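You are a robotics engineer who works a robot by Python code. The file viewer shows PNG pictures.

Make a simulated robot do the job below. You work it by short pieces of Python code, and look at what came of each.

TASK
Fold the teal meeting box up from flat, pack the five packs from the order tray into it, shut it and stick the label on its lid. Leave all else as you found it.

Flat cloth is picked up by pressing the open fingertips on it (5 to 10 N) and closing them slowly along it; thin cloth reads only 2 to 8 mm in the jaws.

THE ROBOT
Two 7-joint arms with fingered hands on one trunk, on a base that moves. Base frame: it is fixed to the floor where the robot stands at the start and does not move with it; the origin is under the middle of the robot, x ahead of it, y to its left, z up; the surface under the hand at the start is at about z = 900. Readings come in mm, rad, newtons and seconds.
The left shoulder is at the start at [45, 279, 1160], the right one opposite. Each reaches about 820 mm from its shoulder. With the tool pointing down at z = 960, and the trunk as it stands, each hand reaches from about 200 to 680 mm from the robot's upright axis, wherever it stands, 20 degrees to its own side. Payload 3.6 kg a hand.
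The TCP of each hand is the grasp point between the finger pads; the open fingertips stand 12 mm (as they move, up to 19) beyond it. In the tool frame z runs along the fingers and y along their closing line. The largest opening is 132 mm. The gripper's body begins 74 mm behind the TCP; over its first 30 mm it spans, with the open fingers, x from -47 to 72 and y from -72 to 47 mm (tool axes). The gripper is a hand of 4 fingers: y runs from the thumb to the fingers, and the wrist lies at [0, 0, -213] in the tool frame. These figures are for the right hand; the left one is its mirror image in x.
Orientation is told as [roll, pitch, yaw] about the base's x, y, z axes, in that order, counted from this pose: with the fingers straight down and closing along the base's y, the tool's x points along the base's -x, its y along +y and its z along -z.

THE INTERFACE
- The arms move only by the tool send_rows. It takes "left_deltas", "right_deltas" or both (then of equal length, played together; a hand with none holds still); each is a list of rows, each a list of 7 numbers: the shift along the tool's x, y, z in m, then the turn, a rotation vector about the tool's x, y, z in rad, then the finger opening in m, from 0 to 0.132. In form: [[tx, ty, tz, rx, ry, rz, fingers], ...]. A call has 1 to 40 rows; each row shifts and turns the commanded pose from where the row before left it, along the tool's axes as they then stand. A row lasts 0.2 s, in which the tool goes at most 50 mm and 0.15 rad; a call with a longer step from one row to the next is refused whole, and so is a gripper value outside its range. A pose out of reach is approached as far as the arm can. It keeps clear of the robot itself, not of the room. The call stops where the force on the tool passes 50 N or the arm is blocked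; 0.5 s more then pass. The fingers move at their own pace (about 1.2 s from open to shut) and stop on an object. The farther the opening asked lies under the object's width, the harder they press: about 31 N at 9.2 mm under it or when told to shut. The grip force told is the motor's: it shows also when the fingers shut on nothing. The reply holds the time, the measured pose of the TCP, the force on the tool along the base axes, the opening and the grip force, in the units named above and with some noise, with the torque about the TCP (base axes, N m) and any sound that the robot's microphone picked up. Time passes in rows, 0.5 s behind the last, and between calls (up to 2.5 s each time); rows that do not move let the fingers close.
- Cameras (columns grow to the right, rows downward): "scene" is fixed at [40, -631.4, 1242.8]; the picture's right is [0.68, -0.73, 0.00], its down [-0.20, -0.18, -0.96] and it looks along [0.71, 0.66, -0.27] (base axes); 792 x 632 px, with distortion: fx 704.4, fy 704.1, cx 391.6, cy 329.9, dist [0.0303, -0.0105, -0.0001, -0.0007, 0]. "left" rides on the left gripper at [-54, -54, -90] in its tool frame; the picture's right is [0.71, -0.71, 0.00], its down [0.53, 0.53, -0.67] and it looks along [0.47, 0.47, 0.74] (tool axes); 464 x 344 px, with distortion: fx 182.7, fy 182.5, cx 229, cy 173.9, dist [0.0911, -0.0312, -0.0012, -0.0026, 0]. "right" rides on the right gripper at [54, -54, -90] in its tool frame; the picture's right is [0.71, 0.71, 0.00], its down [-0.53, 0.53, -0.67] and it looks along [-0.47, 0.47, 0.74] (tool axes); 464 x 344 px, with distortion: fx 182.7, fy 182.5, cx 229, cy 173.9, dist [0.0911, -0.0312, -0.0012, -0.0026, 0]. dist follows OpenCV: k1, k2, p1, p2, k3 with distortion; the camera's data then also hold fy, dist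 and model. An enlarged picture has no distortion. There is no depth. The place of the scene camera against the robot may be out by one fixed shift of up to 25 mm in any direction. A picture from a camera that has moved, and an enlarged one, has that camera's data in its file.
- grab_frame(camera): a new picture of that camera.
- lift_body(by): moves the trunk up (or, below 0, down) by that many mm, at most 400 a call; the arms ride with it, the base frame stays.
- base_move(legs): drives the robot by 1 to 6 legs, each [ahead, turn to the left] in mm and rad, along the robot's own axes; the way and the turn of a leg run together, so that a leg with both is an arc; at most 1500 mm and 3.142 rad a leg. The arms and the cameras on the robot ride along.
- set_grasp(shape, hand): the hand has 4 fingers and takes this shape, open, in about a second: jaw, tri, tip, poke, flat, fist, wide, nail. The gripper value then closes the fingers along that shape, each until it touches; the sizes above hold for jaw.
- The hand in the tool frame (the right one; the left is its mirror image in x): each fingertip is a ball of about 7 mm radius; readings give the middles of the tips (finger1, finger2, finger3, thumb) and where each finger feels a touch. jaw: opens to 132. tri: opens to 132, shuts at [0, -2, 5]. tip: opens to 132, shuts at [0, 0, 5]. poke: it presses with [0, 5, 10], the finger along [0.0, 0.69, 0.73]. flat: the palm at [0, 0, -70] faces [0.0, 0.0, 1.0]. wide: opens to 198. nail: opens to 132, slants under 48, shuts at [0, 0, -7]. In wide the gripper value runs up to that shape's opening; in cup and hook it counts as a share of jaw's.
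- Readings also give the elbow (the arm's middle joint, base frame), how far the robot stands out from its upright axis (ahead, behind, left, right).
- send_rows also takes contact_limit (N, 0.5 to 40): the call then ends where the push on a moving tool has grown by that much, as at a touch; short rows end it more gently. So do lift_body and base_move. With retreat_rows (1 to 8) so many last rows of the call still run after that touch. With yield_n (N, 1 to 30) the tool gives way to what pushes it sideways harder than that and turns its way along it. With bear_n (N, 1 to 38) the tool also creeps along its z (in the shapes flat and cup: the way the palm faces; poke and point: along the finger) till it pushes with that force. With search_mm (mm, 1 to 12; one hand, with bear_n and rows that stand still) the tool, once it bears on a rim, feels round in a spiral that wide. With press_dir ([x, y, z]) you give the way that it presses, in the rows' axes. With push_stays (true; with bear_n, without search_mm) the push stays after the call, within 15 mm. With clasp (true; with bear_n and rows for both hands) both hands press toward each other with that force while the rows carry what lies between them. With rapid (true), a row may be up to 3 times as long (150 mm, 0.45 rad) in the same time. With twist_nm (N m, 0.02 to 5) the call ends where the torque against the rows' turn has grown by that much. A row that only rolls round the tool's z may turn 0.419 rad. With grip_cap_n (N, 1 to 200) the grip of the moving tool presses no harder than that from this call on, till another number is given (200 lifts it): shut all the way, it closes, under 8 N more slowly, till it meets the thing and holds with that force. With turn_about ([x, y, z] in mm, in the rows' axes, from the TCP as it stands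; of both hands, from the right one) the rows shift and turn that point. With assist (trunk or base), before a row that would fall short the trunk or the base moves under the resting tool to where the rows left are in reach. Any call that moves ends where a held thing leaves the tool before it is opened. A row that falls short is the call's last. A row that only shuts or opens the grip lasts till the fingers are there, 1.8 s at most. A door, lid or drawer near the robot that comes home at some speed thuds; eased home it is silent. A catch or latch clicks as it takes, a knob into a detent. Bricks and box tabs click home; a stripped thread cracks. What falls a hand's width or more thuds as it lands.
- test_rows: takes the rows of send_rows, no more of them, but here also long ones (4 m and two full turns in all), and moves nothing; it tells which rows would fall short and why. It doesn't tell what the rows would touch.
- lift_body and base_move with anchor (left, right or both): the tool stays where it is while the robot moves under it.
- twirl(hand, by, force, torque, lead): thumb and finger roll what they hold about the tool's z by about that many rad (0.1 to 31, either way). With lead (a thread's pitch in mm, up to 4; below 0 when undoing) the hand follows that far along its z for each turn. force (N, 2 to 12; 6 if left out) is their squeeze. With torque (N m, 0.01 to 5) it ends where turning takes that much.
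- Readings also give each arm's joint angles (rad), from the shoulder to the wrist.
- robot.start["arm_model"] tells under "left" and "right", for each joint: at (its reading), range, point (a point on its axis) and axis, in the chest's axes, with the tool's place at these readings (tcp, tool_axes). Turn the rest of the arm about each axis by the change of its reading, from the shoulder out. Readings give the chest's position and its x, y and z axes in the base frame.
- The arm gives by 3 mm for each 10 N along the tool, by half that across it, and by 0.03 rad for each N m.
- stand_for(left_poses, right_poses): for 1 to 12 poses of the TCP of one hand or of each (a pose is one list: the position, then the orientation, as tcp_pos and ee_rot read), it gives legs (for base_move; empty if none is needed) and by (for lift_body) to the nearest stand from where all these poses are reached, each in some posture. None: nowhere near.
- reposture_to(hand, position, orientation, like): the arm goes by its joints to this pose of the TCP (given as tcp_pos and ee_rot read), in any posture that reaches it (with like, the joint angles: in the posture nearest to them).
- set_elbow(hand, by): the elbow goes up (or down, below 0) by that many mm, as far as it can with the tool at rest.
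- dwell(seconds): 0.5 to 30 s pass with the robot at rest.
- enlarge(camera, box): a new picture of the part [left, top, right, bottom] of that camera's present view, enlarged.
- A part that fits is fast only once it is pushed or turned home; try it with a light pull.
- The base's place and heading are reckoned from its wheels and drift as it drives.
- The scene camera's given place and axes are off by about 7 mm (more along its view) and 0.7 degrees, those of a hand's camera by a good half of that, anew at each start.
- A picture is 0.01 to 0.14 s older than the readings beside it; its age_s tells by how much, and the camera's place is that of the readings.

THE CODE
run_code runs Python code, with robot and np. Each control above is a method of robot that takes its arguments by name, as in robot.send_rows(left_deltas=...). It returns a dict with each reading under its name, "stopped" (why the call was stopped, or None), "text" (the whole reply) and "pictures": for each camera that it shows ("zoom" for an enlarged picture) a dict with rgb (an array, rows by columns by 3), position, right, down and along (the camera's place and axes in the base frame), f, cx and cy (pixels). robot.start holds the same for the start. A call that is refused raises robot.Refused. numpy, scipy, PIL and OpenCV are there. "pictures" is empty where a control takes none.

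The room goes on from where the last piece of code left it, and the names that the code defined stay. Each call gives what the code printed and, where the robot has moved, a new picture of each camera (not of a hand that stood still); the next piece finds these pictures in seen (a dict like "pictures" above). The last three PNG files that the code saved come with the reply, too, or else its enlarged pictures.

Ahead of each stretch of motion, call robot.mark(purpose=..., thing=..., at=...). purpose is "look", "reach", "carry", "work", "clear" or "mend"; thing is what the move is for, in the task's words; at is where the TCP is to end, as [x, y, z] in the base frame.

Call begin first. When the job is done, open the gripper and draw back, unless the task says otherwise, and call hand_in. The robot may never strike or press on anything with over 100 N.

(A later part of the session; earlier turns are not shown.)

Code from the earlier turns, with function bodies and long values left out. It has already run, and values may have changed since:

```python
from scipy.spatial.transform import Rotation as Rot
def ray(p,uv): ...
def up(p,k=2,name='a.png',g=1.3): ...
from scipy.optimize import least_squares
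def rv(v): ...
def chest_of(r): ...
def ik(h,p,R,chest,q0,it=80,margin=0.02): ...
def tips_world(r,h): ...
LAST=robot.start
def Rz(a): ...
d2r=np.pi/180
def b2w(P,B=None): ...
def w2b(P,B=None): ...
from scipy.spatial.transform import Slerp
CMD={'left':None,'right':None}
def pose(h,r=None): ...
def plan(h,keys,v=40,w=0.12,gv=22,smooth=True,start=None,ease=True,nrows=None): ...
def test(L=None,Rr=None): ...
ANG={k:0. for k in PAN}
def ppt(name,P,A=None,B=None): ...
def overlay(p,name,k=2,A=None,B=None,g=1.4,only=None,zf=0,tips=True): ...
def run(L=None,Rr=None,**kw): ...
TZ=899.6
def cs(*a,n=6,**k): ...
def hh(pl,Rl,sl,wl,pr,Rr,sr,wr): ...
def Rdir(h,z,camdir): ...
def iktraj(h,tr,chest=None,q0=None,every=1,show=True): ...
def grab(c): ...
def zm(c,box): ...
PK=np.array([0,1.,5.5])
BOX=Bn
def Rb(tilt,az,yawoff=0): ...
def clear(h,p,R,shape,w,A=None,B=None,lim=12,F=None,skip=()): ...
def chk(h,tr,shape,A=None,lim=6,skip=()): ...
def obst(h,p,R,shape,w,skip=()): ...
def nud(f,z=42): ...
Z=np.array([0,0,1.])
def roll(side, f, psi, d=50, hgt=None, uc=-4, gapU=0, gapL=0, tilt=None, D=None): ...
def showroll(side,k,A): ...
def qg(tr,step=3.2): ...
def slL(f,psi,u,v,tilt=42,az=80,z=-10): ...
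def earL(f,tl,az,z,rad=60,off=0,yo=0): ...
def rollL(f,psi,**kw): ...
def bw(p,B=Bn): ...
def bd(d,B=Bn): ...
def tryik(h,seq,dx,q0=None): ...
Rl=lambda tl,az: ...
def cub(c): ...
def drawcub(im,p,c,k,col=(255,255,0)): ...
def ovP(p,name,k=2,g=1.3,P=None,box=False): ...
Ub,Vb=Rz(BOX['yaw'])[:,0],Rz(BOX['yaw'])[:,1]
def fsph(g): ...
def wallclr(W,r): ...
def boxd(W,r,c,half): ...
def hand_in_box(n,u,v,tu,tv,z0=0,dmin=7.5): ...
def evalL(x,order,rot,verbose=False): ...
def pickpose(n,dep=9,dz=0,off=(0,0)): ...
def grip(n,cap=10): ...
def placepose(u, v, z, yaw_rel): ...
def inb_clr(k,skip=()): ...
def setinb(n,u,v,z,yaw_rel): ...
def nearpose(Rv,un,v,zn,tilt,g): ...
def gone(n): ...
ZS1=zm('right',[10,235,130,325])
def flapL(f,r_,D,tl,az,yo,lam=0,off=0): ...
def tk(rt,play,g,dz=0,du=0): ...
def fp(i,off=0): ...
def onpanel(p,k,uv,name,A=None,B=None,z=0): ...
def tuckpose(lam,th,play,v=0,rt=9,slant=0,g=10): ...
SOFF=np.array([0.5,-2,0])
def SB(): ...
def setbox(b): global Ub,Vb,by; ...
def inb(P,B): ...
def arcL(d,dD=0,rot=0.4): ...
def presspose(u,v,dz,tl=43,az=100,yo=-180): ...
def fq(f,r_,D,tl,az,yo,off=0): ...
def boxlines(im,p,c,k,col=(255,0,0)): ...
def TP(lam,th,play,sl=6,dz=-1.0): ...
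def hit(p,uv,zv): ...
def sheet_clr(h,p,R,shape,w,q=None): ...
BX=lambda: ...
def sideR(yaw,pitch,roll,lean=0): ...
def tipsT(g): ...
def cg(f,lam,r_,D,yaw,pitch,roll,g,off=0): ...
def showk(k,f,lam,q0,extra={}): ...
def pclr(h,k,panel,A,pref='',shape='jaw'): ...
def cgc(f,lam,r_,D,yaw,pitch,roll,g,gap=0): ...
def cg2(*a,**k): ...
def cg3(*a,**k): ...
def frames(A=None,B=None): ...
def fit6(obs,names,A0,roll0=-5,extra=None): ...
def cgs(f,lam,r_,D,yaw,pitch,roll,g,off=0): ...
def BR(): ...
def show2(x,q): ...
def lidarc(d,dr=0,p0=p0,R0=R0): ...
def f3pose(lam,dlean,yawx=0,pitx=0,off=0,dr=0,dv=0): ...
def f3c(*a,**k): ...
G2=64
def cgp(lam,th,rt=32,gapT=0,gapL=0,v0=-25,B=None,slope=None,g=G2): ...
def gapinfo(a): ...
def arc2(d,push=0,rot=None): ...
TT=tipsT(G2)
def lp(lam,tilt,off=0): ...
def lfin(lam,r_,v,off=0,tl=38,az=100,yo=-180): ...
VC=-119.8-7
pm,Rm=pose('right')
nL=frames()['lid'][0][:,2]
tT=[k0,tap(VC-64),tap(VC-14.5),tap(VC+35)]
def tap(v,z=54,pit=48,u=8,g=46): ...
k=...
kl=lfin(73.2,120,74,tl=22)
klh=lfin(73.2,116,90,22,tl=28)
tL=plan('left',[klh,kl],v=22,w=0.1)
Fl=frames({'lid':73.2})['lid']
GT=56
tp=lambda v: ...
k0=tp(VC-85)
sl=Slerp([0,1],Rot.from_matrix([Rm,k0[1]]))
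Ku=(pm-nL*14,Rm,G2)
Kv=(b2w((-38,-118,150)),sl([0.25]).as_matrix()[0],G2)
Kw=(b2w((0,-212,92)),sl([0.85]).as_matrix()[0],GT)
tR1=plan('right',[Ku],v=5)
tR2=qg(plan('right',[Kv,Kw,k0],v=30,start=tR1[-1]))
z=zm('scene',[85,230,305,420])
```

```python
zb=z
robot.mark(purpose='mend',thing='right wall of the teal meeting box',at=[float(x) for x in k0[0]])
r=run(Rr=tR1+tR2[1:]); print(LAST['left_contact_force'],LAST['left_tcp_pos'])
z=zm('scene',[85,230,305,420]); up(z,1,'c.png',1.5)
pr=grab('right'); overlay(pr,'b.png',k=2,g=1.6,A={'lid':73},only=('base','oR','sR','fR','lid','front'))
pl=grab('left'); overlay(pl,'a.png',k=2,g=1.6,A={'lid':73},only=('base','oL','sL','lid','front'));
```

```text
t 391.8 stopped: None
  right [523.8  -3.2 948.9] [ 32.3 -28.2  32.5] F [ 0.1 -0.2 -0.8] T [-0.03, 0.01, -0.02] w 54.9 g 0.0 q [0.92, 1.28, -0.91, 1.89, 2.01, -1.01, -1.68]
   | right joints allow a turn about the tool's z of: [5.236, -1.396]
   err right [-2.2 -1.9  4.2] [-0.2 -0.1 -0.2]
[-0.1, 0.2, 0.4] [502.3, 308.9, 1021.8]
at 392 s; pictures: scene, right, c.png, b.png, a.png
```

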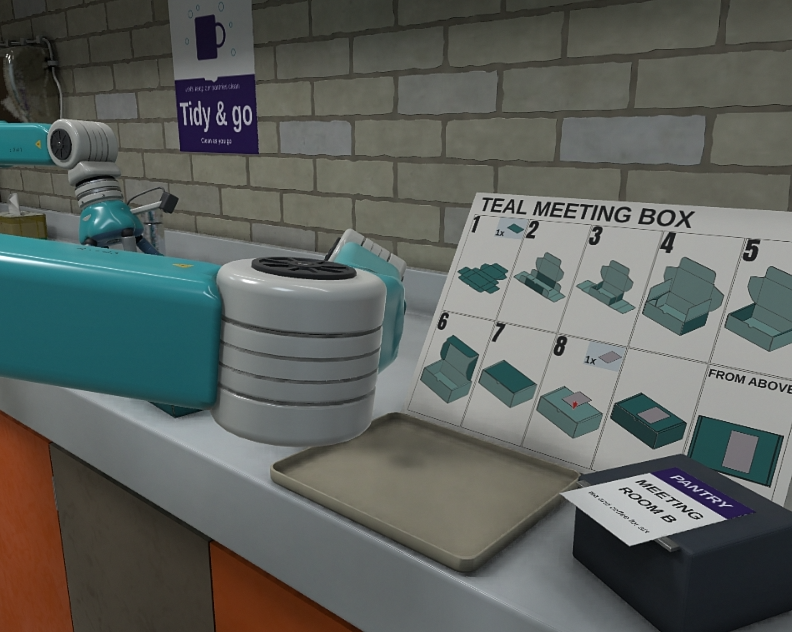

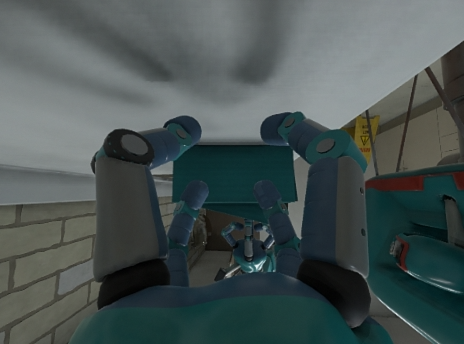

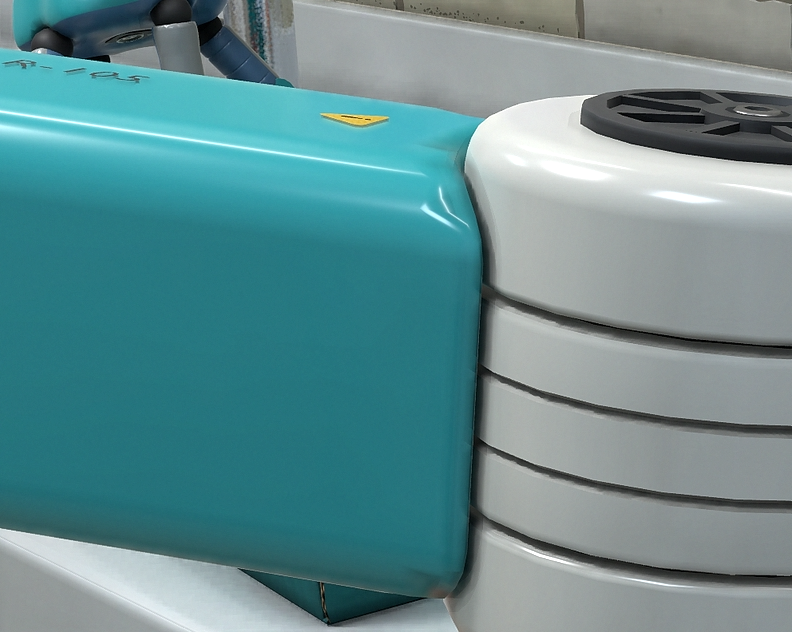

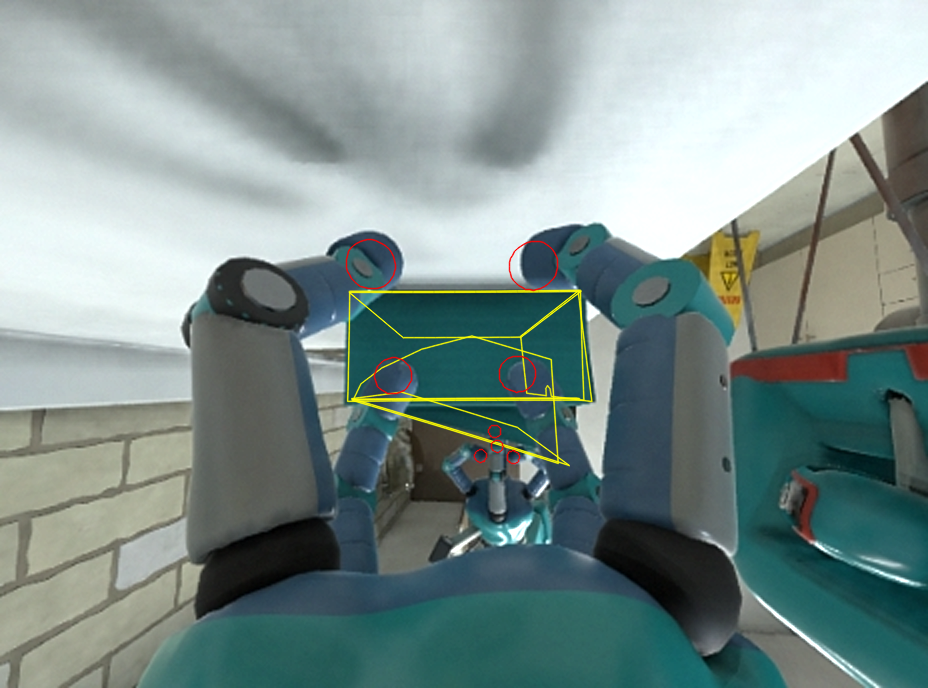

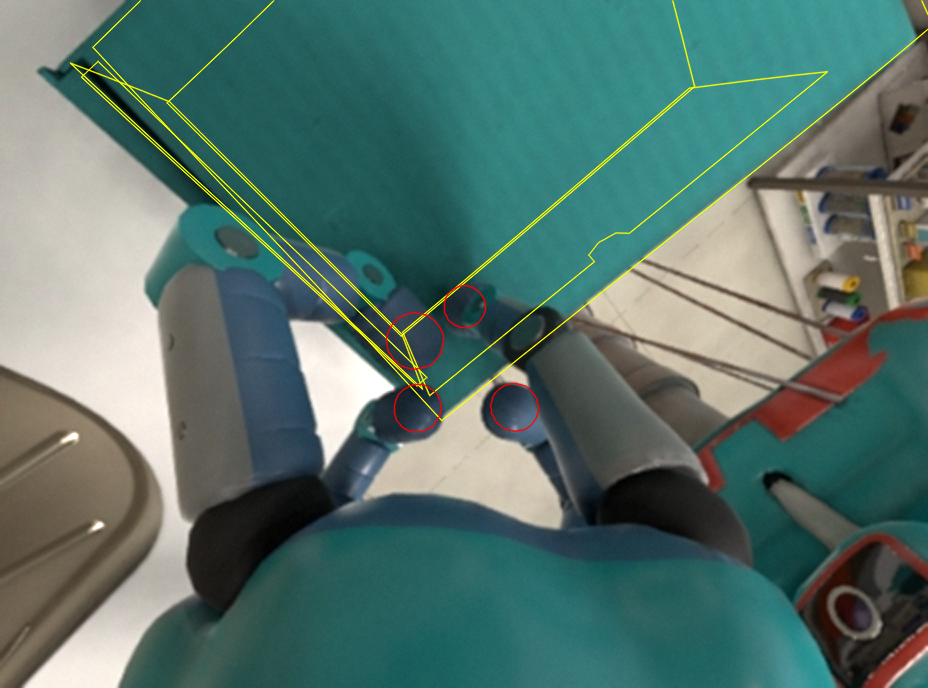

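```python
zr=zm('right',[165,135,305,240]); overlay(zr,'b.png',k=2,g=2.0,A={'lid':73},only=('oR','lid'),tips=False); up(zr,2,'a.png',2.0)
print([l for l in LAST['text'].split('\n') if 'touch' in l])
```

```text
[]
at 392 s; pictures: b.png, a.png
```

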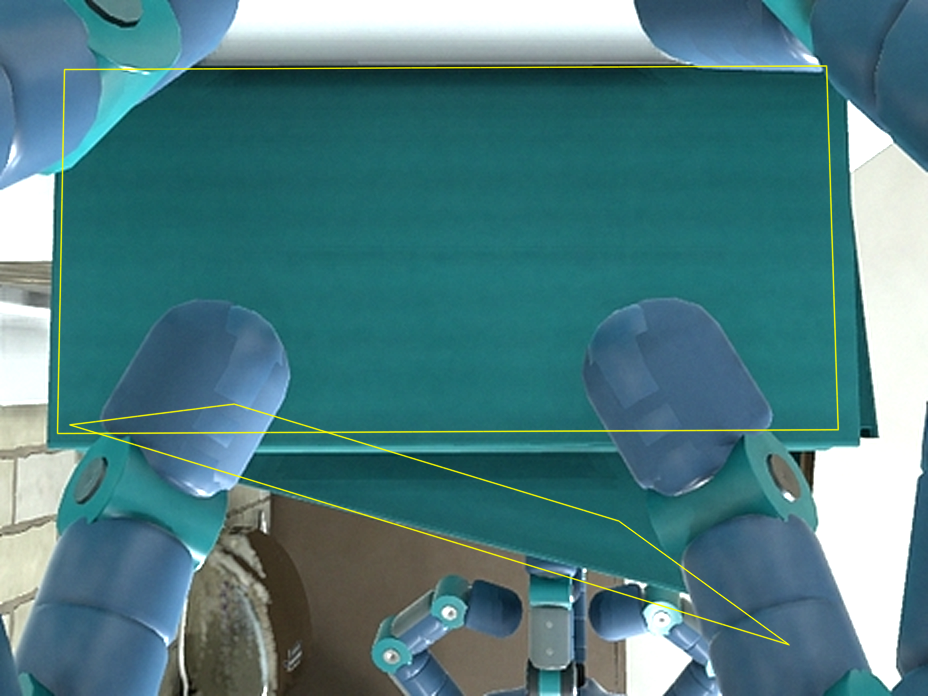

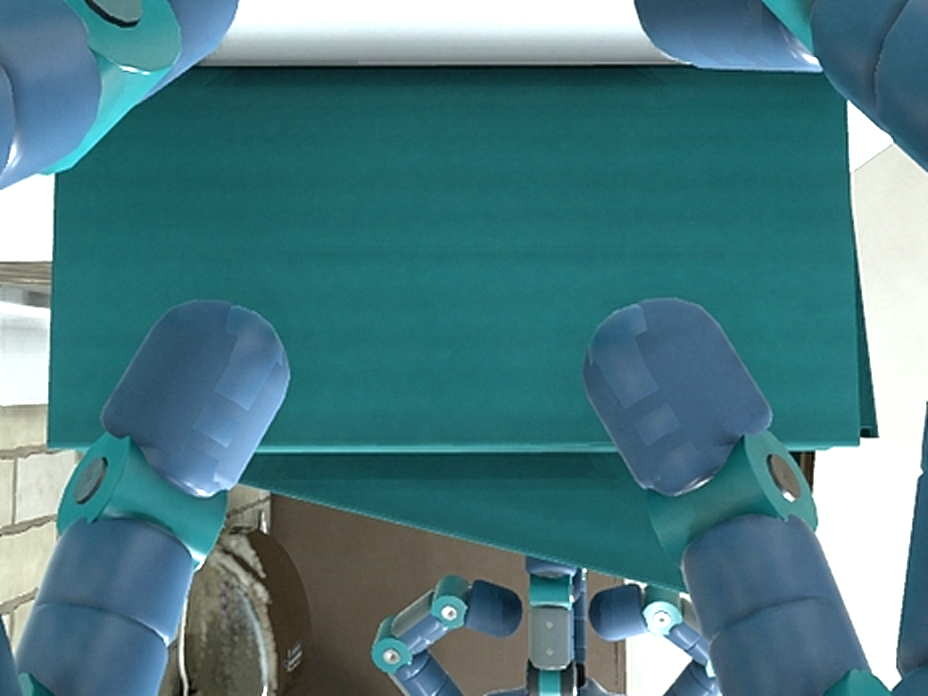

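```python
pc,Rc=CMD['right']; dz=-3*Z
tT=[(pc,Rc,GT),(pc+Vb*20+dz,Rc,GT),(pc+Vb*69.8+dz,Rc,GT),(pc+Vb*119.6+dz,Rc,GT)]
robot.mark(purpose='mend',thing='nudge the teal meeting box so that the coffee pack slips from under the flap',at=[float(x) for x in tT[-1][0]])
r=run(Rr=tT); print(LAST['left_contact_force'])
z=zm('scene',[65,230,305,420]); up(z,1,'c.png',1.5)
pl=grab('left'); overlay(pl,'a.png',k=2,g=1.6,A={'lid':76},B=dict(c=BOX['c']+Vb*37,yaw=BOX['yaw']),only=('base','oL','sL','lid','front'));
```

```text
t 392.9 stopped: None
  right [531.6 117.  945.8] [ 32.3 -28.3  32.7] F [-0.1  0.2 -0.1] T [-0.02, -0.02, 0.01] w 54.9 g 0.1 q [1.08, 0.99, -1.03, 1.89, 1.74, -0.95, -1.33]
   | right joints allow a turn about the tool's z of: [5.061, -1.571]
   err right [-0.5  0.9 -0.1] [ 0.  -0.   0.1]
[-0.1, 0.0, 0.5]
at 393 s; pictures: scene, right, c.png, a.png
```

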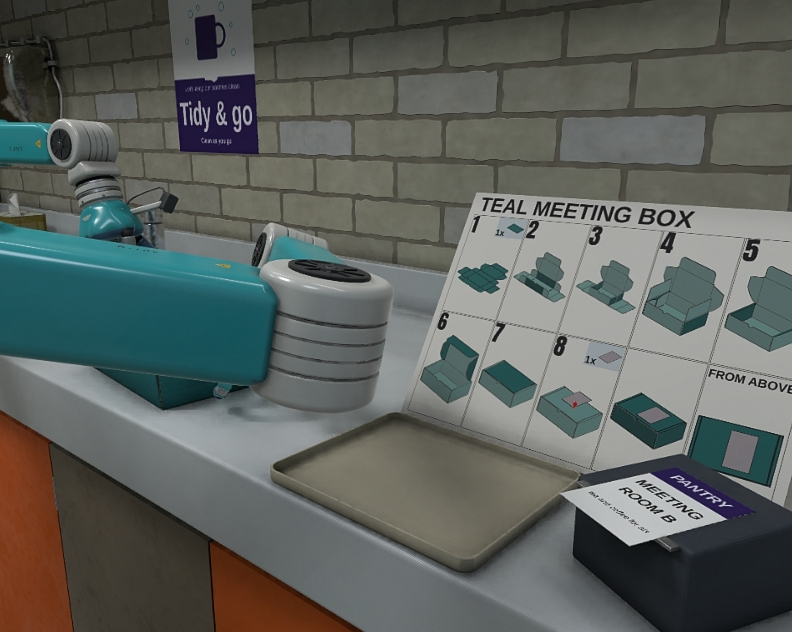

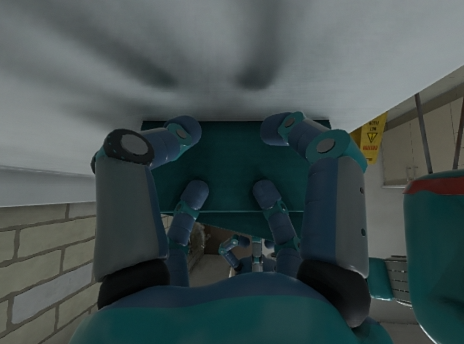

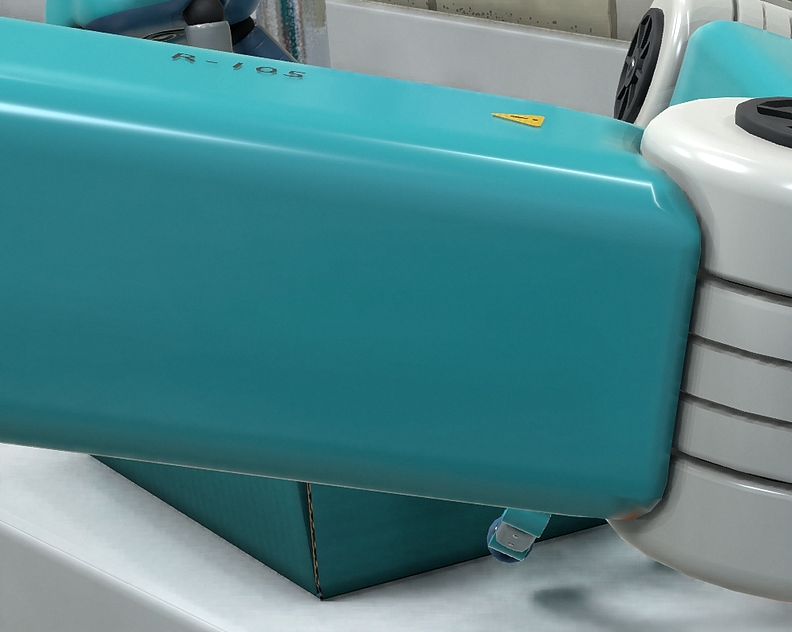

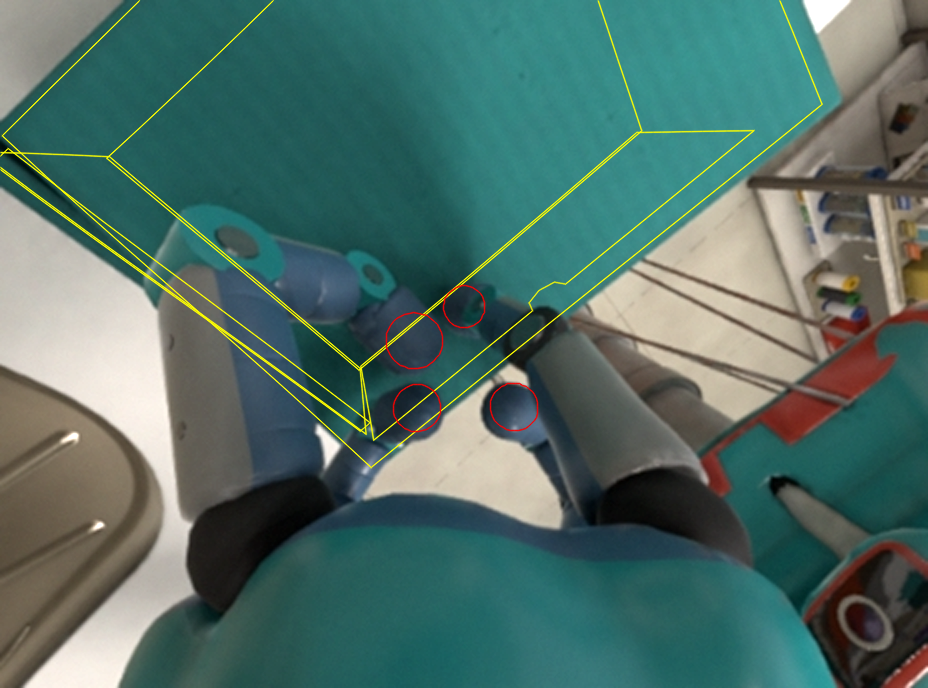

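```python
setbox(dict(c=BOX['c']+Vb*37+SOFF,yaw=BOX['yaw']))
vv=w2b(np.array(tips_world(LAST,'left'))[3])[1]; print(vv)
keys=[lfin(l,120,vv,tl=22) for l in (78,83,88,91.5)]
for k,l in zip(keys,(78,83,88,91.5)): print(cs('left',k[0],k[1],'poke',0,{'lid':l,'tuck':90},lim=10))
tL=plan('left',keys,v=4)
robot.mark(purpose='work',thing='shut the lid of the teal meeting box',at=[float(x) for x in keys[-1][0]])
r=run(L=tL,contact_limit=9)
Fl=frames({'lid':90})['lid']; print(((np.array(tips_world(LAST,'left'))-Fl[1])@Fl[0]-[149.2,0,0]).round(1)[3])
zr=zm('right',[120,110,350,280]); up(zr,2,'a.png',2.0)
```

```text
35.4105967826532
th.tip-lid:-0 th.D-lid:4 f2.D-lid:7 f2.M-lid:8
th.tip-lid:-0 th.D-lid:4 f2.D-lid:8 f2.M-lid:9
th.tip-lid:-0 th.D-lid:4 f2.D-lid:8 f2.M-lid:9
th.tip-lid:-0 th.D-lid:4 f2.D-lid:9 f2.M-lid:10
t 395.5 stopped: None
  left [497.7 310.5 983.9] [-22.2  -0.1   5.8] F [-0.5 -0.1  3.5] T [-0.05, -0.02, 0.02] w 0.0 g 0.1 q [1.49, 0.96, -1.28, 2.0, -1.44, 1.13, -0.13]
   | left_touch: [-, -, -, [-4.0, -0.4, 13.0]]
   | left joints allow a turn about the tool's z of: [2.793, -3.142]
   | heard: click, click
   err left [ 1.7  1.9 -1. ] [-0.2 -0.1 -0.2]
[118.4  36.5  -5.7]
at 395 s; pictures: scene, left, a.png
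```

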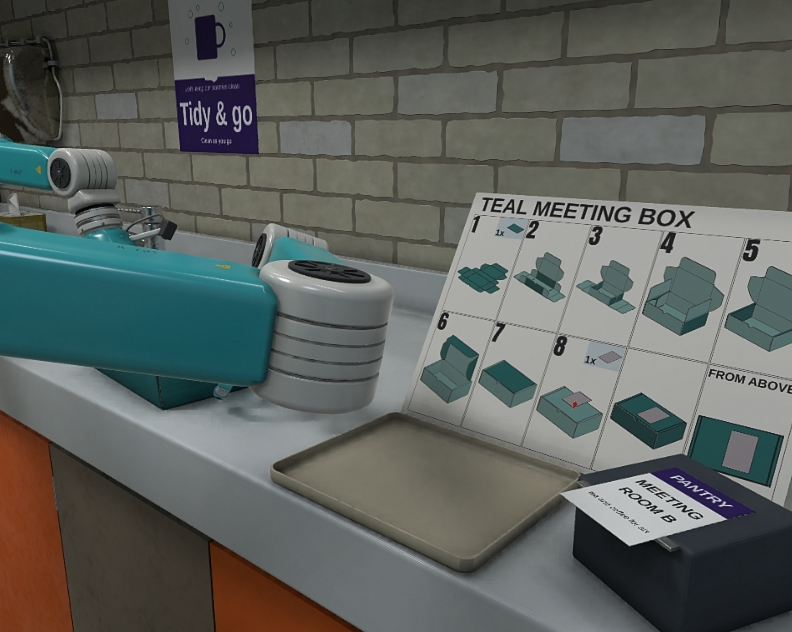

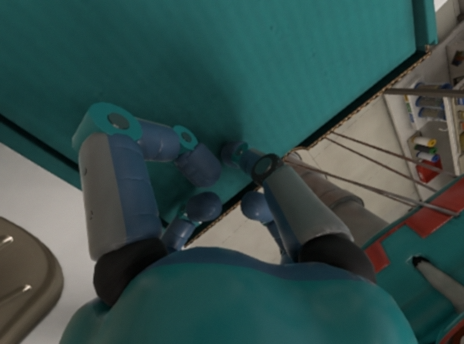

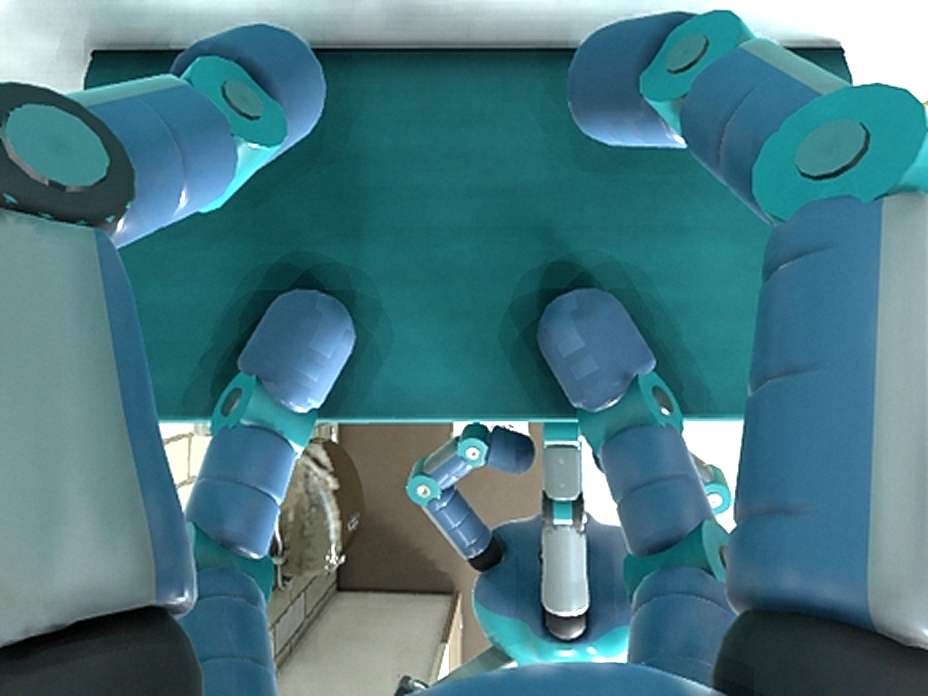

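```python
ANG.update(lid=91,tuck=90)
zA=zm('scene',[548,440,792,632]); up(zA,1,'a.png',1.5)
zB=zm('scene',[520,350,792,500]); up(zB,1,'b.png',1.2)
up(ZS1,2,'c.png',1.2)
```

```text
at 395 s; pictures: a.png, b.png, c.png
```

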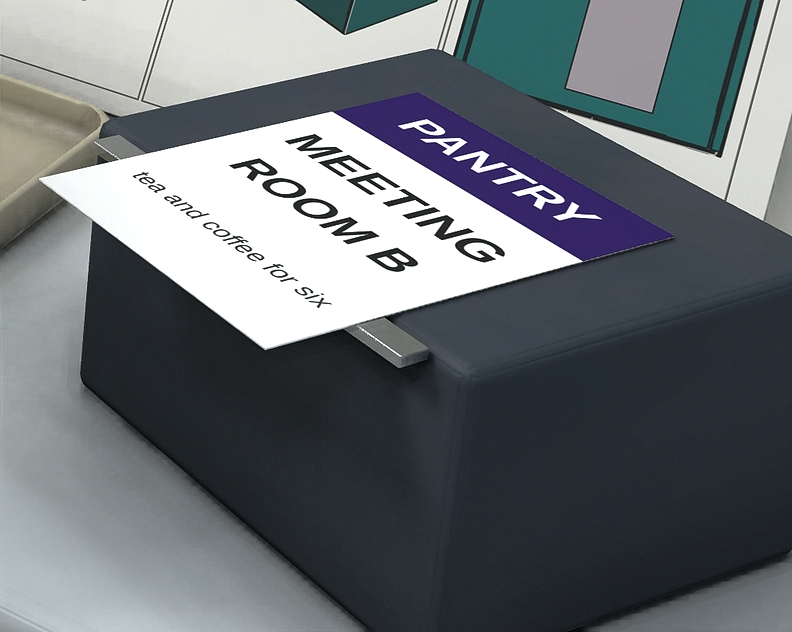

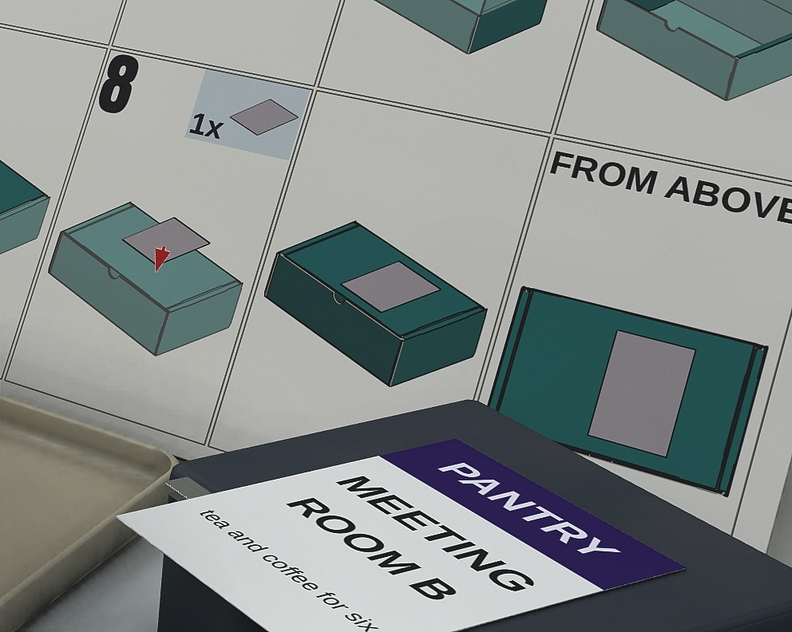

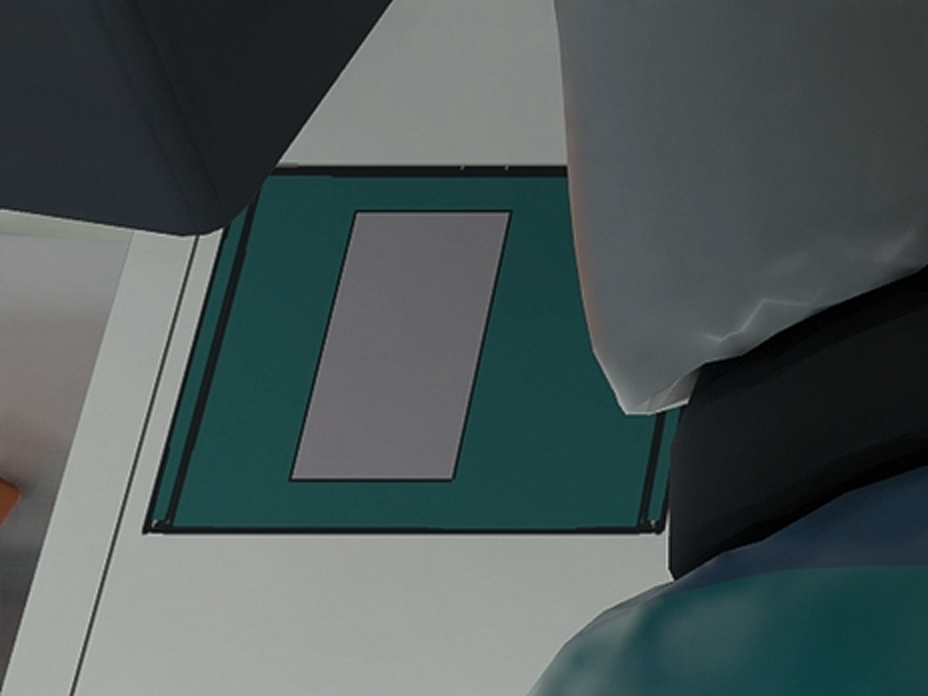

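```python
zC=zm('scene',[680,405,792,495]); up(zC,1,'a.png',1.4)
W_,H_=239.7,160.0
def Hmap(h,P): Q=np.c_[P,np.ones(len(P))]@np.r_[h,1].reshape(3,3).T; return Q[:,:2]/Q[:,2:]
# sheet coords: x right, y up (back)
bx=np.array([[-W_/2,H_/2],[W_/2,H_/2],[W_/2,-H_/2]])
o1=np.array([[523,287],[768,346],[727,496],[617,331],[695,350],[667,457],[588,436]],float)
o2=np.array([[662,533],[144,533],[454,480],[291,480],[356,211],[512,211]],float)
def labpts(x): cx,cy,w,h=x; return np.array([[cx-w/2,cy+h/2],[cx+w/2,cy+h/2],[cx+w/2,cy-h/2],[cx-w/2,cy-h/2]])
import cv2
def rs(x):
    L=labpts(x); P1=np.vstack([bx,L]); Hh,_=cv2.findHomography(P1,o1,0); e1=Hmap((Hh/Hh[2,2]).ravel()[:8],P1)-o1
    P2=np.vstack([bx[:2],L]); H2,_=cv2.findHomography(P2,o2,0); h2=(H2/H2[2,2]).ravel()[:8]; e2=Hmap(h2,P2)-o2
    e3=Hmap(h2,np.array([[0,-H_/2]]))[0,1]-165
    return np.r_[e1.ravel(),e2.ravel()*0.5,e3*0.5]
s=least_squares(rs,[15,0,76,115],diff_step=1e-3,x_scale=10); print(s.x,rs(s.x).round(1))
# dispenser from the scene
for uv in [(81,384),(792,549)]: print(hit(zA,uv,TZ).round(1))
lc=[(40,178),(267,349),(675,238),(418,92)]
for zz_ in (965,970,975,980,985):
    P=np.array([hit(zA,uv,zz_) for uv in lc]); print(zz_,P[:,:2].round(1).tolist(),np.linalg.norm(P-np.roll(P,-1,0),axis=1).round(1))
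B0=hit(zA,(81,384),TZ); d=ray(zA,(96,150)); o=zA['position']; s_=((B0-o)[:2]@d[:2])/(d[:2]@d[:2]); print('top of left front corner',o+s_*d)
```

```text
[ 19.6  -0.4  76.2 116.8] [-0.1  0.2 -0.2 -0.   0.3 -0.2 -0.1 -0.3  0.5  0.1 -0.7  0.5  0.3 -0.2
 -0.   0.1  0.   0.1  0.1 -0.1 -0.  -0.1 -0.   0.1  0.  -0.1 -0.2]
[ 522.7 -384.7  899.6]
[ 575.8 -535.3  899.6]
965 [[500.8, -381.1], [468.7, -454.2], [576.6, -501.6], [609.4, -428.6]] [ 79.9 117.9  80.  118.6]
970 [[492.4, -385.6], [460.9, -457.5], [566.9, -504.0], [599.0, -432.3]] [ 78.5 115.8  78.6 116.4]
975 [[484.1, -390.2], [453.1, -460.7], [557.1, -506.4], [588.7, -436.0]] [ 77.  113.6  77.1 114.2]
980 [[475.7, -394.8], [445.3, -463.9], [547.4, -508.7], [578.3, -439.7]] [ 75.5 111.4  75.6 112. ]
985 [[467.3, -399.4], [437.5, -467.2], [537.6, -511.1], [568.0, -443.4]] [ 74.1 109.3  74.2 109.9]
top of left front corner [ 522.3 -384.   965.3]
at 395 s; pictures: a.png
```

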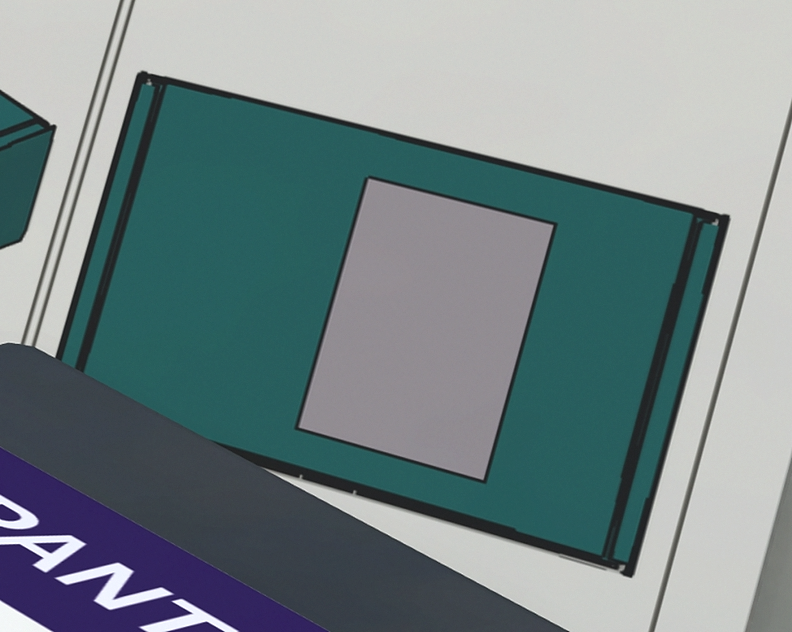

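```python
LL_,LW_=115.5,77.5
LAB=dict(c=np.array([526.2,-446.3,972.]),yaw=-23.8*d2r)
def gripT(slant,depth=11,y0=0,cam='up'):
    z=np.array([np.cos(slant*d2r),np.sin(slant*d2r),0]); c={'up':Z,'left':np.cross(Z,z),'right':-np.cross(Z,z)}[cam]
    R=Rdir('right',z,c); return np.array([-LL_/2+depth,y0,0])-5*z,R
def onlab(c,Rl,G,g): return (c+Rl@G[0],Rl@G[1],g)
def lidlab(tilt,dz=0,u0=0,v0=-19.6):
    Rl=BX()@rv(np.array([0,tilt*d2r,0])); far=b2w((u0+LL_/2,v0,72.6+dz)); return far-Rl@np.array([LL_/2,0,0]),Rl
ch=chest_of(LAST); rng=np.random.default_rng(0)
def sols(k,n=25):
    out=[]
    for i in range(n):
        q0=np.array([rng.uniform(0,2),rng.uniform(0.3,1.6),rng.uniform(-1.6,0),rng.uniform(1.4,2.3),rng.uniform(-2.5,2.5),rng.uniform(-1.5,1.5),rng.uniform(-2.5,2.5)])
        q,e1,e2=ik('right',k[0],k[1],ch,q0)
        if e1<1 and e2<0.01: out.append(q)
    return out
for sl_ in (0,25,45):
    G=gripT(sl_); kp=onlab(LAB['c'],Rz(LAB['yaw']),G,30); 
    for tilt in (10,14,18,22,26):
        kq=onlab(*lidlab(tilt),G,0); c=clear('right',kq[0],kq[1],'jaw',14,{'lid':90},lim=30)
        print(sl_,tilt,c[:2],end=' ; ')
    print(); kq=onlab(*lidlab(18),G,0); print(' wrist',(kp[0]-213*kp[1][:,2]).round(),(kq[0]-213*kq[1][:,2]).round())
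    for nm,k in(('pick',kp),('place',kq)):
        S=sols(k); print(' ',nm,len(S),[np.round(q,1).tolist() for q in S[:3]])
```

```text
0 10 [(-8.5, 'f2.M', 'lid'), (-8.5, 'f3.M', 'lid')] ; 0 14 [(-3.1, 'f2.M', 'front'), (-3.1, 'f3.M', 'front')] ; 0 18 [(6.3, 'f2.M', 'lid'), (6.3, 'f3.M', 'lid')] ; 0 22 [(14.9, 'f2.M', 'lid'), (14.9, 'f3.M', 'lid')] ; 0 26 [(23.2, 'f2.M', 'lid'), (23.2, 'f3.M', 'lid')] ; 
 wrist [ 284. -339.  972.] [ 287.  267. 1075.]
  pick 23 [[0.5, 1.9, -1.4, 2.0, 2.3, 1.2, 1.9], [-0.1, 0.3, 0.8, 2.0, -2.3, 0.6, -1.3], [-0.5, 0.9, 0.3, 2.0, -0.6, -0.4, -2.3]]
  place 18 [[0.3, -0.3, -1.0, 2.0, 2.1, 1.6, -0.1], [1.9, 0.1, -1.7, 2.0, -2.5, 2.0, 1.6], [1.9, 0.1, -1.7, 2.0, -2.5, 2.0, 1.6]]
25 10 [(-9.5, 'f2.P', 'front'), (-9.0, 'f2.P', 'tuck')] ; 25 14 [(-7.9, 'f2.M', 'lid'), (-5.4, 'f2.P', 'lid')] ; 25 18 [(1.0, 'f2.M', 'lid'), (3.2, 'f2.P', 'lid')] ; 25 22 [(9.9, 'f2.M', 'lid'), (12.1, 'f2.D', 'lid')] ; 25 26 [(18.4, 'f2.M', 'lid'), (19.3, 'f2.D', 'lid')] ; 
 wrist [ 265. -432.  972.] [ 300.  174. 1068.]
  pick 21 [[1.4, 1.8, -2.5, 1.7, -1.5, -1.2, -0.6], [-0.5, 1.0, 0.5, 1.7, 2.8, -0.3, 0.6], [-0.5, 1.0, 0.4, 1.7, -0.2, 0.3, -2.7]]
  place 24 [[2.0, 0.3, -2.0, 2.3, -2.8, 1.6, 1.8], [1.9, 0.4, -1.9, 2.3, 0.2, -1.7, -1.5], [1.1, 0.4, -1.3, 2.3, -0.2, -1.7, -2.4]]
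45 10 [(-9.5, 'f2.P', 'front'), (-8.6, 'f2.P', 'tuck')] ; 45 14 [(-9.5, 'f2.P', 'lid'), (-8.5, 'f2.M', 'lid')] ; 45 18 [(-3.8, 'f2.M', 'lid'), (-2.1, 'f2.P', 'lid')] ; 45 22 [(4.0, 'f2.M', 'lid'), (6.1, 'f2.P', 'lid')] ; 45 26 [(11.8, 'f2.M', 'lid'), (14.2, 'f2.P', 'lid')] ; 
 wrist [ 280. -506.  972.] [ 337.  109. 1055.]
  pick 22 [[-0.2, 0.8, 0.7, 1.3, 2.2, -1.1, 1.0], [-0.1, 0.8, 0.8, 1.3, -1.0, 1.2, -2.1], [-0.4, 1.4, -0.0, 1.3, 0.4, 0.9, -3.0]]
  place 18 [[2.1, 0.4, -2.2, 2.3, -0.2, -1.4, -1.2], [2.5, -0.1, -2.5, 2.3, -0.1, -1.5, -0.5], [1.1, 0.6, -1.3, 2.3, -0.1, -1.1, -2.3]]
at 395 s; pictures: none, as the robot has not moved
```

```python
def waytest(slant,tilt,show=True,y0=0):
    G=gripT(slant,y0=y0); Rl=Rz(LAB['yaw']); kp=onlab(LAB['c'],Rl,G,40); kpre=onlab(LAB['c']-Rl[:,0]*45+Z*2,Rl,G,40)
    pm,Rm=pose('right')
    Ra_=Rdir('right',[0.42,0.25,-0.87],[0.1,-1,0]); Rb_=Rdir('right',[0.9,-0.12,-0.4],[0,-0.75,0.65])
    W=[(pm-Vb*25+Z*22,Rm,GT),(np.array([505,15,1020.]),Ra_,GT),(np.array([470,-180,1040.]),Rb_,46),(kpre[0]+[-5,55,25],kpre[1],40),kpre]
    t1=plan('right',W,v=40,w=0.14); t2=plan('right',[kp],v=15,start=t1[-1])
    kq=onlab(*lidlab(tilt,dz=15),G,0); kup=onlab(LAB['c']-Rl[:,0]*40+Z*50,Rl,G,0)
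    t3=plan('right',[kup,(np.array([480,-100,1050.]),Slerp([0,1],Rot.from_matrix([kup[1],kq[1]]))([0.5]).as_matrix()[0],0),kq],v=40,w=0.14,start=t2[-1])
    print('slant',slant,len(t1),len(t2),len(t3))
    if show: iktraj('right',t1+t2[1:]+t3[1:],every=3)
    test(Rr=t1+t2[1:]+t3[1:]); return t1,t2,t3
waytest(0,18); waytest(20,21);
```

```text
slant 0 24 6 21
0 [1.07, 1.0, -1.03, 1.89, 1.75, -0.94, -1.34] el [ 355. -263. 1102.] err 0 0.00
3 [1.16, 1.17, -1.0, 2.04, 1.68, -1.04, -1.29] el [ 333. -292. 1150.] err 0 0.00
6 [1.28, 1.3, -1.04, 2.29, 1.4, -1.19, -1.15] el [ 315. -305. 1193.] err 0 0.00
9 [0.64, 0.82, -0.17, 2.49, 0.9, -1.99, -1.63] el [ 302. -263. 1000.] err 1 0.00
10 [0.57, 0.81, -0.08, 2.49, 0.8, -1.99, -1.84] el [ 285. -266.  986.] err 15 0.03
11 [0.46, 0.88, -0.0, 2.49, 0.77, -1.87, -1.98] el [ 254. -289.  988.] err 28 0.05
12 [0.26, 1.28, -0.0, 2.49, 0.82, -1.43, -1.89] el [ 183. -354. 1071.] err 38 0.07
13 [-1.13, 1.94, 0.97, 2.49, 0.44, -0.93, -1.3] el [ 140. -351. 1256.] err 28 0.04
14 [-1.13, 1.84, 0.84, 2.49, 0.16, -0.88, -1.29] el [ 111. -358. 1242.] err 31 0.03
15 [-1.13, 1.78, 0.78, 2.49, 0.04, -0.91, -1.38] el [  94. -361. 1233.] err 29 0.03
16 [-1.13, 1.73, 0.7, 2.49, -0.11, -0.95, -1.44] el [  78. -363. 1224.] err 26 0.02
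17 [-1.13, 1.68, 0.61, 2.49, -0.27, -0.99, -1.49] el [  63. -363. 1216.] err 18 0.02
18 [-1.13, 1.64, 0.53, 2.49, -0.41, -1.05, -1.55] el [  49. -363. 1208.] err 7 0.01
21 [-1.06, 1.67, 0.22, 2.28, -0.83, -1.18, -1.54] el [  55. -365. 1202.] err 0 0.00
24 [-0.92, 1.68, 0.05, 2.06, -0.92, -1.08, -1.36] el [  64. -367. 1193.] err 0 0.00
27 [-0.67, 1.65, -0.11, 1.97, -0.88, -0.99, -1.39] el [  74. -370. 1175.] err 0 0.00
30 [-1.13, 1.56, 0.43, 2.11, -0.85, -0.91, -1.48] el [  26. -361. 1195.] err 0 0.00
33 [-1.1, 1.58, 0.52, 2.42, -0.57, -1.01, -1.82] el [  35. -362. 1198.] err 0 0.00
35 [-1.13, 1.97, 0.49, 2.49, -0.47, -1.33, -1.68] el [ 142. -353. 1247.] err 18 0.02
36 [-1.13, 2.23, 0.48, 2.49, -0.36, -1.5, -1.56] el [ 214. -323. 1270.] err 31 0.03
37 [-1.13, 2.48, 0.53, 2.49, -0.19, -1.65, -1.45] el [ 275. -277. 1285.] err 40 0.03
38 [-1.13, 2.55, 0.62, 2.49, -0.0, -1.74, -1.4] el [ 292. -260. 1289.] err 54 0.14
39 [-1.13, 2.55, 0.83, 2.49, 0.11, -1.58, -1.6] el [ 293. -255. 1293.] err 54 0.03
40 [-1.13, 2.55, 0.97, 2.49, 0.23, -1.52, -1.69] el [ 294. -253. 1296.] err 60 0.08
41 [-1.13, 2.55, 1.08, 2.49, 0.34, -1.47, -1.76] el [ 294. -251. 1299.] err 69 0.12
42 [-1.13, 2.55, 1.17, 2.49, 0.42, -1.41, -1.81] el [ 294. -250. 1301.] err 79 0.17
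43 [-1.13, 2.55, 1.24, 2.49, 0.48, -1.36, -1.86] el [ 294. -249. 1302.] err 93 0.21
44 [-1.13, 2.55, 1.29, 2.49, 0.52, -1.3, -1.89] el [ 293. -248. 1304.] err 110 0.26
45 [-1.13, 2.55, 1.33, 2.49, 0.56, -1.24, -1.91] el [ 293. -247. 1305.] err 129 0.30
46 [-1.13, 2.55, 1.36, 2.49, 0.58, -1.18, -1.93] el [ 293. -247. 1305.] err 151 0.35
47 [-1.13, 2.55, 1.38, 2.49, 0.6, -1.12, -1.95] el [ 293. -247. 1306.] err 175 0.39
48 [-1.13, 2.55, 1.39, 2.49, 0.61, -1.09, -1.95] el [ 293. -247. 1306.] err 187 0.41
right hand would fall short: row 8, 9, 10, 11, 12, 13, 14, 15, 16, 17, 18, 19, 20, 21, 22, 23, 24, 25, 26, 27, 28, 29, 30, 31, 32, 33, 34, 35, 36, 37, 38, 39, 40 (row 8: joint 4 at its end (1 is at the shoulder); short by 33.0 mm and 0.175 rad; another posture of the arm reaches the last pose; with assist the robot looks for a place from which the rows are in reach)
right fingertips at the last pose, as now bent (base frame): [[499.0, 228.0, 1045.0], [485.0, 229.0, 999.0], [488.0, 277.0, 999.0], [503.0, 276.0, 1045.0]]
slant 20 24 6 21
0 [1.07, 1.0, -1.03, 1.89, 1.75, -0.94, -1.34] el [ 355. -263. 1102.] err 0 0.00
3 [1.16, 1.17, -1.0, 2.04, 1.68, -1.04, -1.29] el [ 333. -292. 1150.] err 0 0.00
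6 [1.28, 1.3, -1.04, 2.3, 1.4, -1.19, -1.15] el [ 314. -306. 1194.] err 0 0.00
9 [0.63, 0.82, -0.16, 2.49, 0.89, -1.99, -1.65] el [ 300. -264.  999.] err 2 0.00
10 [0.56, 0.8, -0.06, 2.49, 0.79, -1.99, -1.86] el [ 283. -265.  984.] err 17 0.03
11 [0.45, 0.92, -0.0, 2.49, 0.78, -1.83, -1.97] el [ 248. -296.  994.] err 30 0.05
12 [0.22, 1.36, -0.0, 2.49, 0.82, -1.35, -1.85] el [ 171. -362. 1093.] err 39 0.07
13 [-1.13, 1.93, 0.95, 2.49, 0.4, -0.92, -1.3] el [ 136. -352. 1254.] err 29 0.04
14 [-1.13, 1.82, 0.83, 2.49, 0.13, -0.87, -1.31] el [ 105. -359. 1239.] err 30 0.03
15 [-1.13, 1.71, 0.75, 2.49, -0.05, -0.82, -1.39] el [  74. -363. 1224.] err 24 0.03
16 [-1.13, 1.61, 0.68, 2.49, -0.23, -0.78, -1.47] el [  42. -362. 1208.] err 14 0.02
17 [-1.13, 1.5, 0.62, 2.49, -0.39, -0.74, -1.56] el [  12. -358. 1191.] err 1 0.00
18 [-1.11, 1.41, 0.56, 2.42, -0.6, -0.64, -1.56] el [ -11. -352. 1175.] err 0 0.00
21 [-0.83, 1.01, 0.47, 2.1, -1.72, -0.18, -1.08] el [ -61. -311. 1059.] err 0 0.00
24 [-0.85, 1.25, 0.32, 1.84, -1.91, -0.45, -0.72] el [ -22. -344. 1107.] err 0 0.00
27 [-0.71, 1.3, 0.23, 1.75, -1.91, -0.44, -0.69] el [   8. -354. 1101.] err 0 0.00
30 [-0.96, 1.29, 0.49, 1.89, -1.86, -0.4, -0.69] el [ -26. -346. 1133.] err 0 0.00
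33 [-1.08, 1.34, 0.62, 2.23, -1.11, -0.35, -1.41] el [ -26. -347. 1162.] err 0 0.00
36 [-1.13, 1.66, 0.6, 2.49, -0.65, -0.73, -1.75] el [  57. -363. 1213.] err 2 0.00
37 [-1.13, 1.85, 0.58, 2.49, -0.64, -0.86, -1.66] el [ 111. -360. 1236.] err 17 0.03
38 [-1.13, 2.06, 0.58, 2.49, -0.59, -1.01, -1.59] el [ 170. -343. 1258.] err 30 0.04
39 [-1.13, 2.28, 0.6, 2.49, -0.49, -1.15, -1.53] el [ 229. -312. 1276.] err 41 0.05
40 [-1.13, 2.49, 0.67, 2.49, -0.33, -1.28, -1.49] el [ 281. -270. 1288.] err 47 0.04
41 [-1.13, 2.55, 0.82, 2.49, -0.15, -1.25, -1.56] el [ 293. -256. 1293.] err 47 0.04
42 [-1.13, 2.55, 0.97, 2.49, 0.01, -1.17, -1.65] el [ 294. -253. 1296.] err 47 0.08
43 [-1.13, 2.55, 1.08, 2.49, 0.14, -1.11, -1.72] el [ 294. -251. 1298.] err 53 0.12
44 [-1.13, 2.55, 1.16, 2.49, 0.23, -1.05, -1.78] el [ 294. -250. 1300.] err 65 0.15
45 [-1.13, 2.55, 1.22, 2.49, 0.3, -1.0, -1.81] el [ 294. -249. 1302.] err 84 0.19
46 [-1.13, 2.55, 1.26, 2.49, 0.35, -0.95, -1.84] el [ 293. -248. 1303.] err 107 0.22
47 [-1.13, 2.55, 1.3, 2.49, 0.39, -0.9, -1.86] el [ 293. -248. 1304.] err 134 0.25
48 [-1.13, 2.55, 1.31, 2.49, 0.41, -0.87, -1.87] el [ 293. -248. 1304.] err 147 0.27
right hand would fall short: row 8, 9, 10, 11, 12, 13, 14, 15, 16, 17, 18, 19, 20, 21, 22, 23, 24, 25, 26, 27, 28, 29, 30, 31, 32, 33, 34, 35, 36, 37, 38, 39, 40 (row 8: joint 4 at its end (1 is at the shoulder); short by 33.0 mm and 0.175 rad; another posture of the arm reaches the last pose; with assist the robot looks for a place from which the rows are in reach)
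right fingertips at the last pose, as now bent (base frame): [[510.0, 229.0, 1046.0], [493.0, 230.0, 1001.0], [481.0, 276.0, 1007.0], [498.0, 275.0, 1052.0]]
at 395 s; pictures: scene
```

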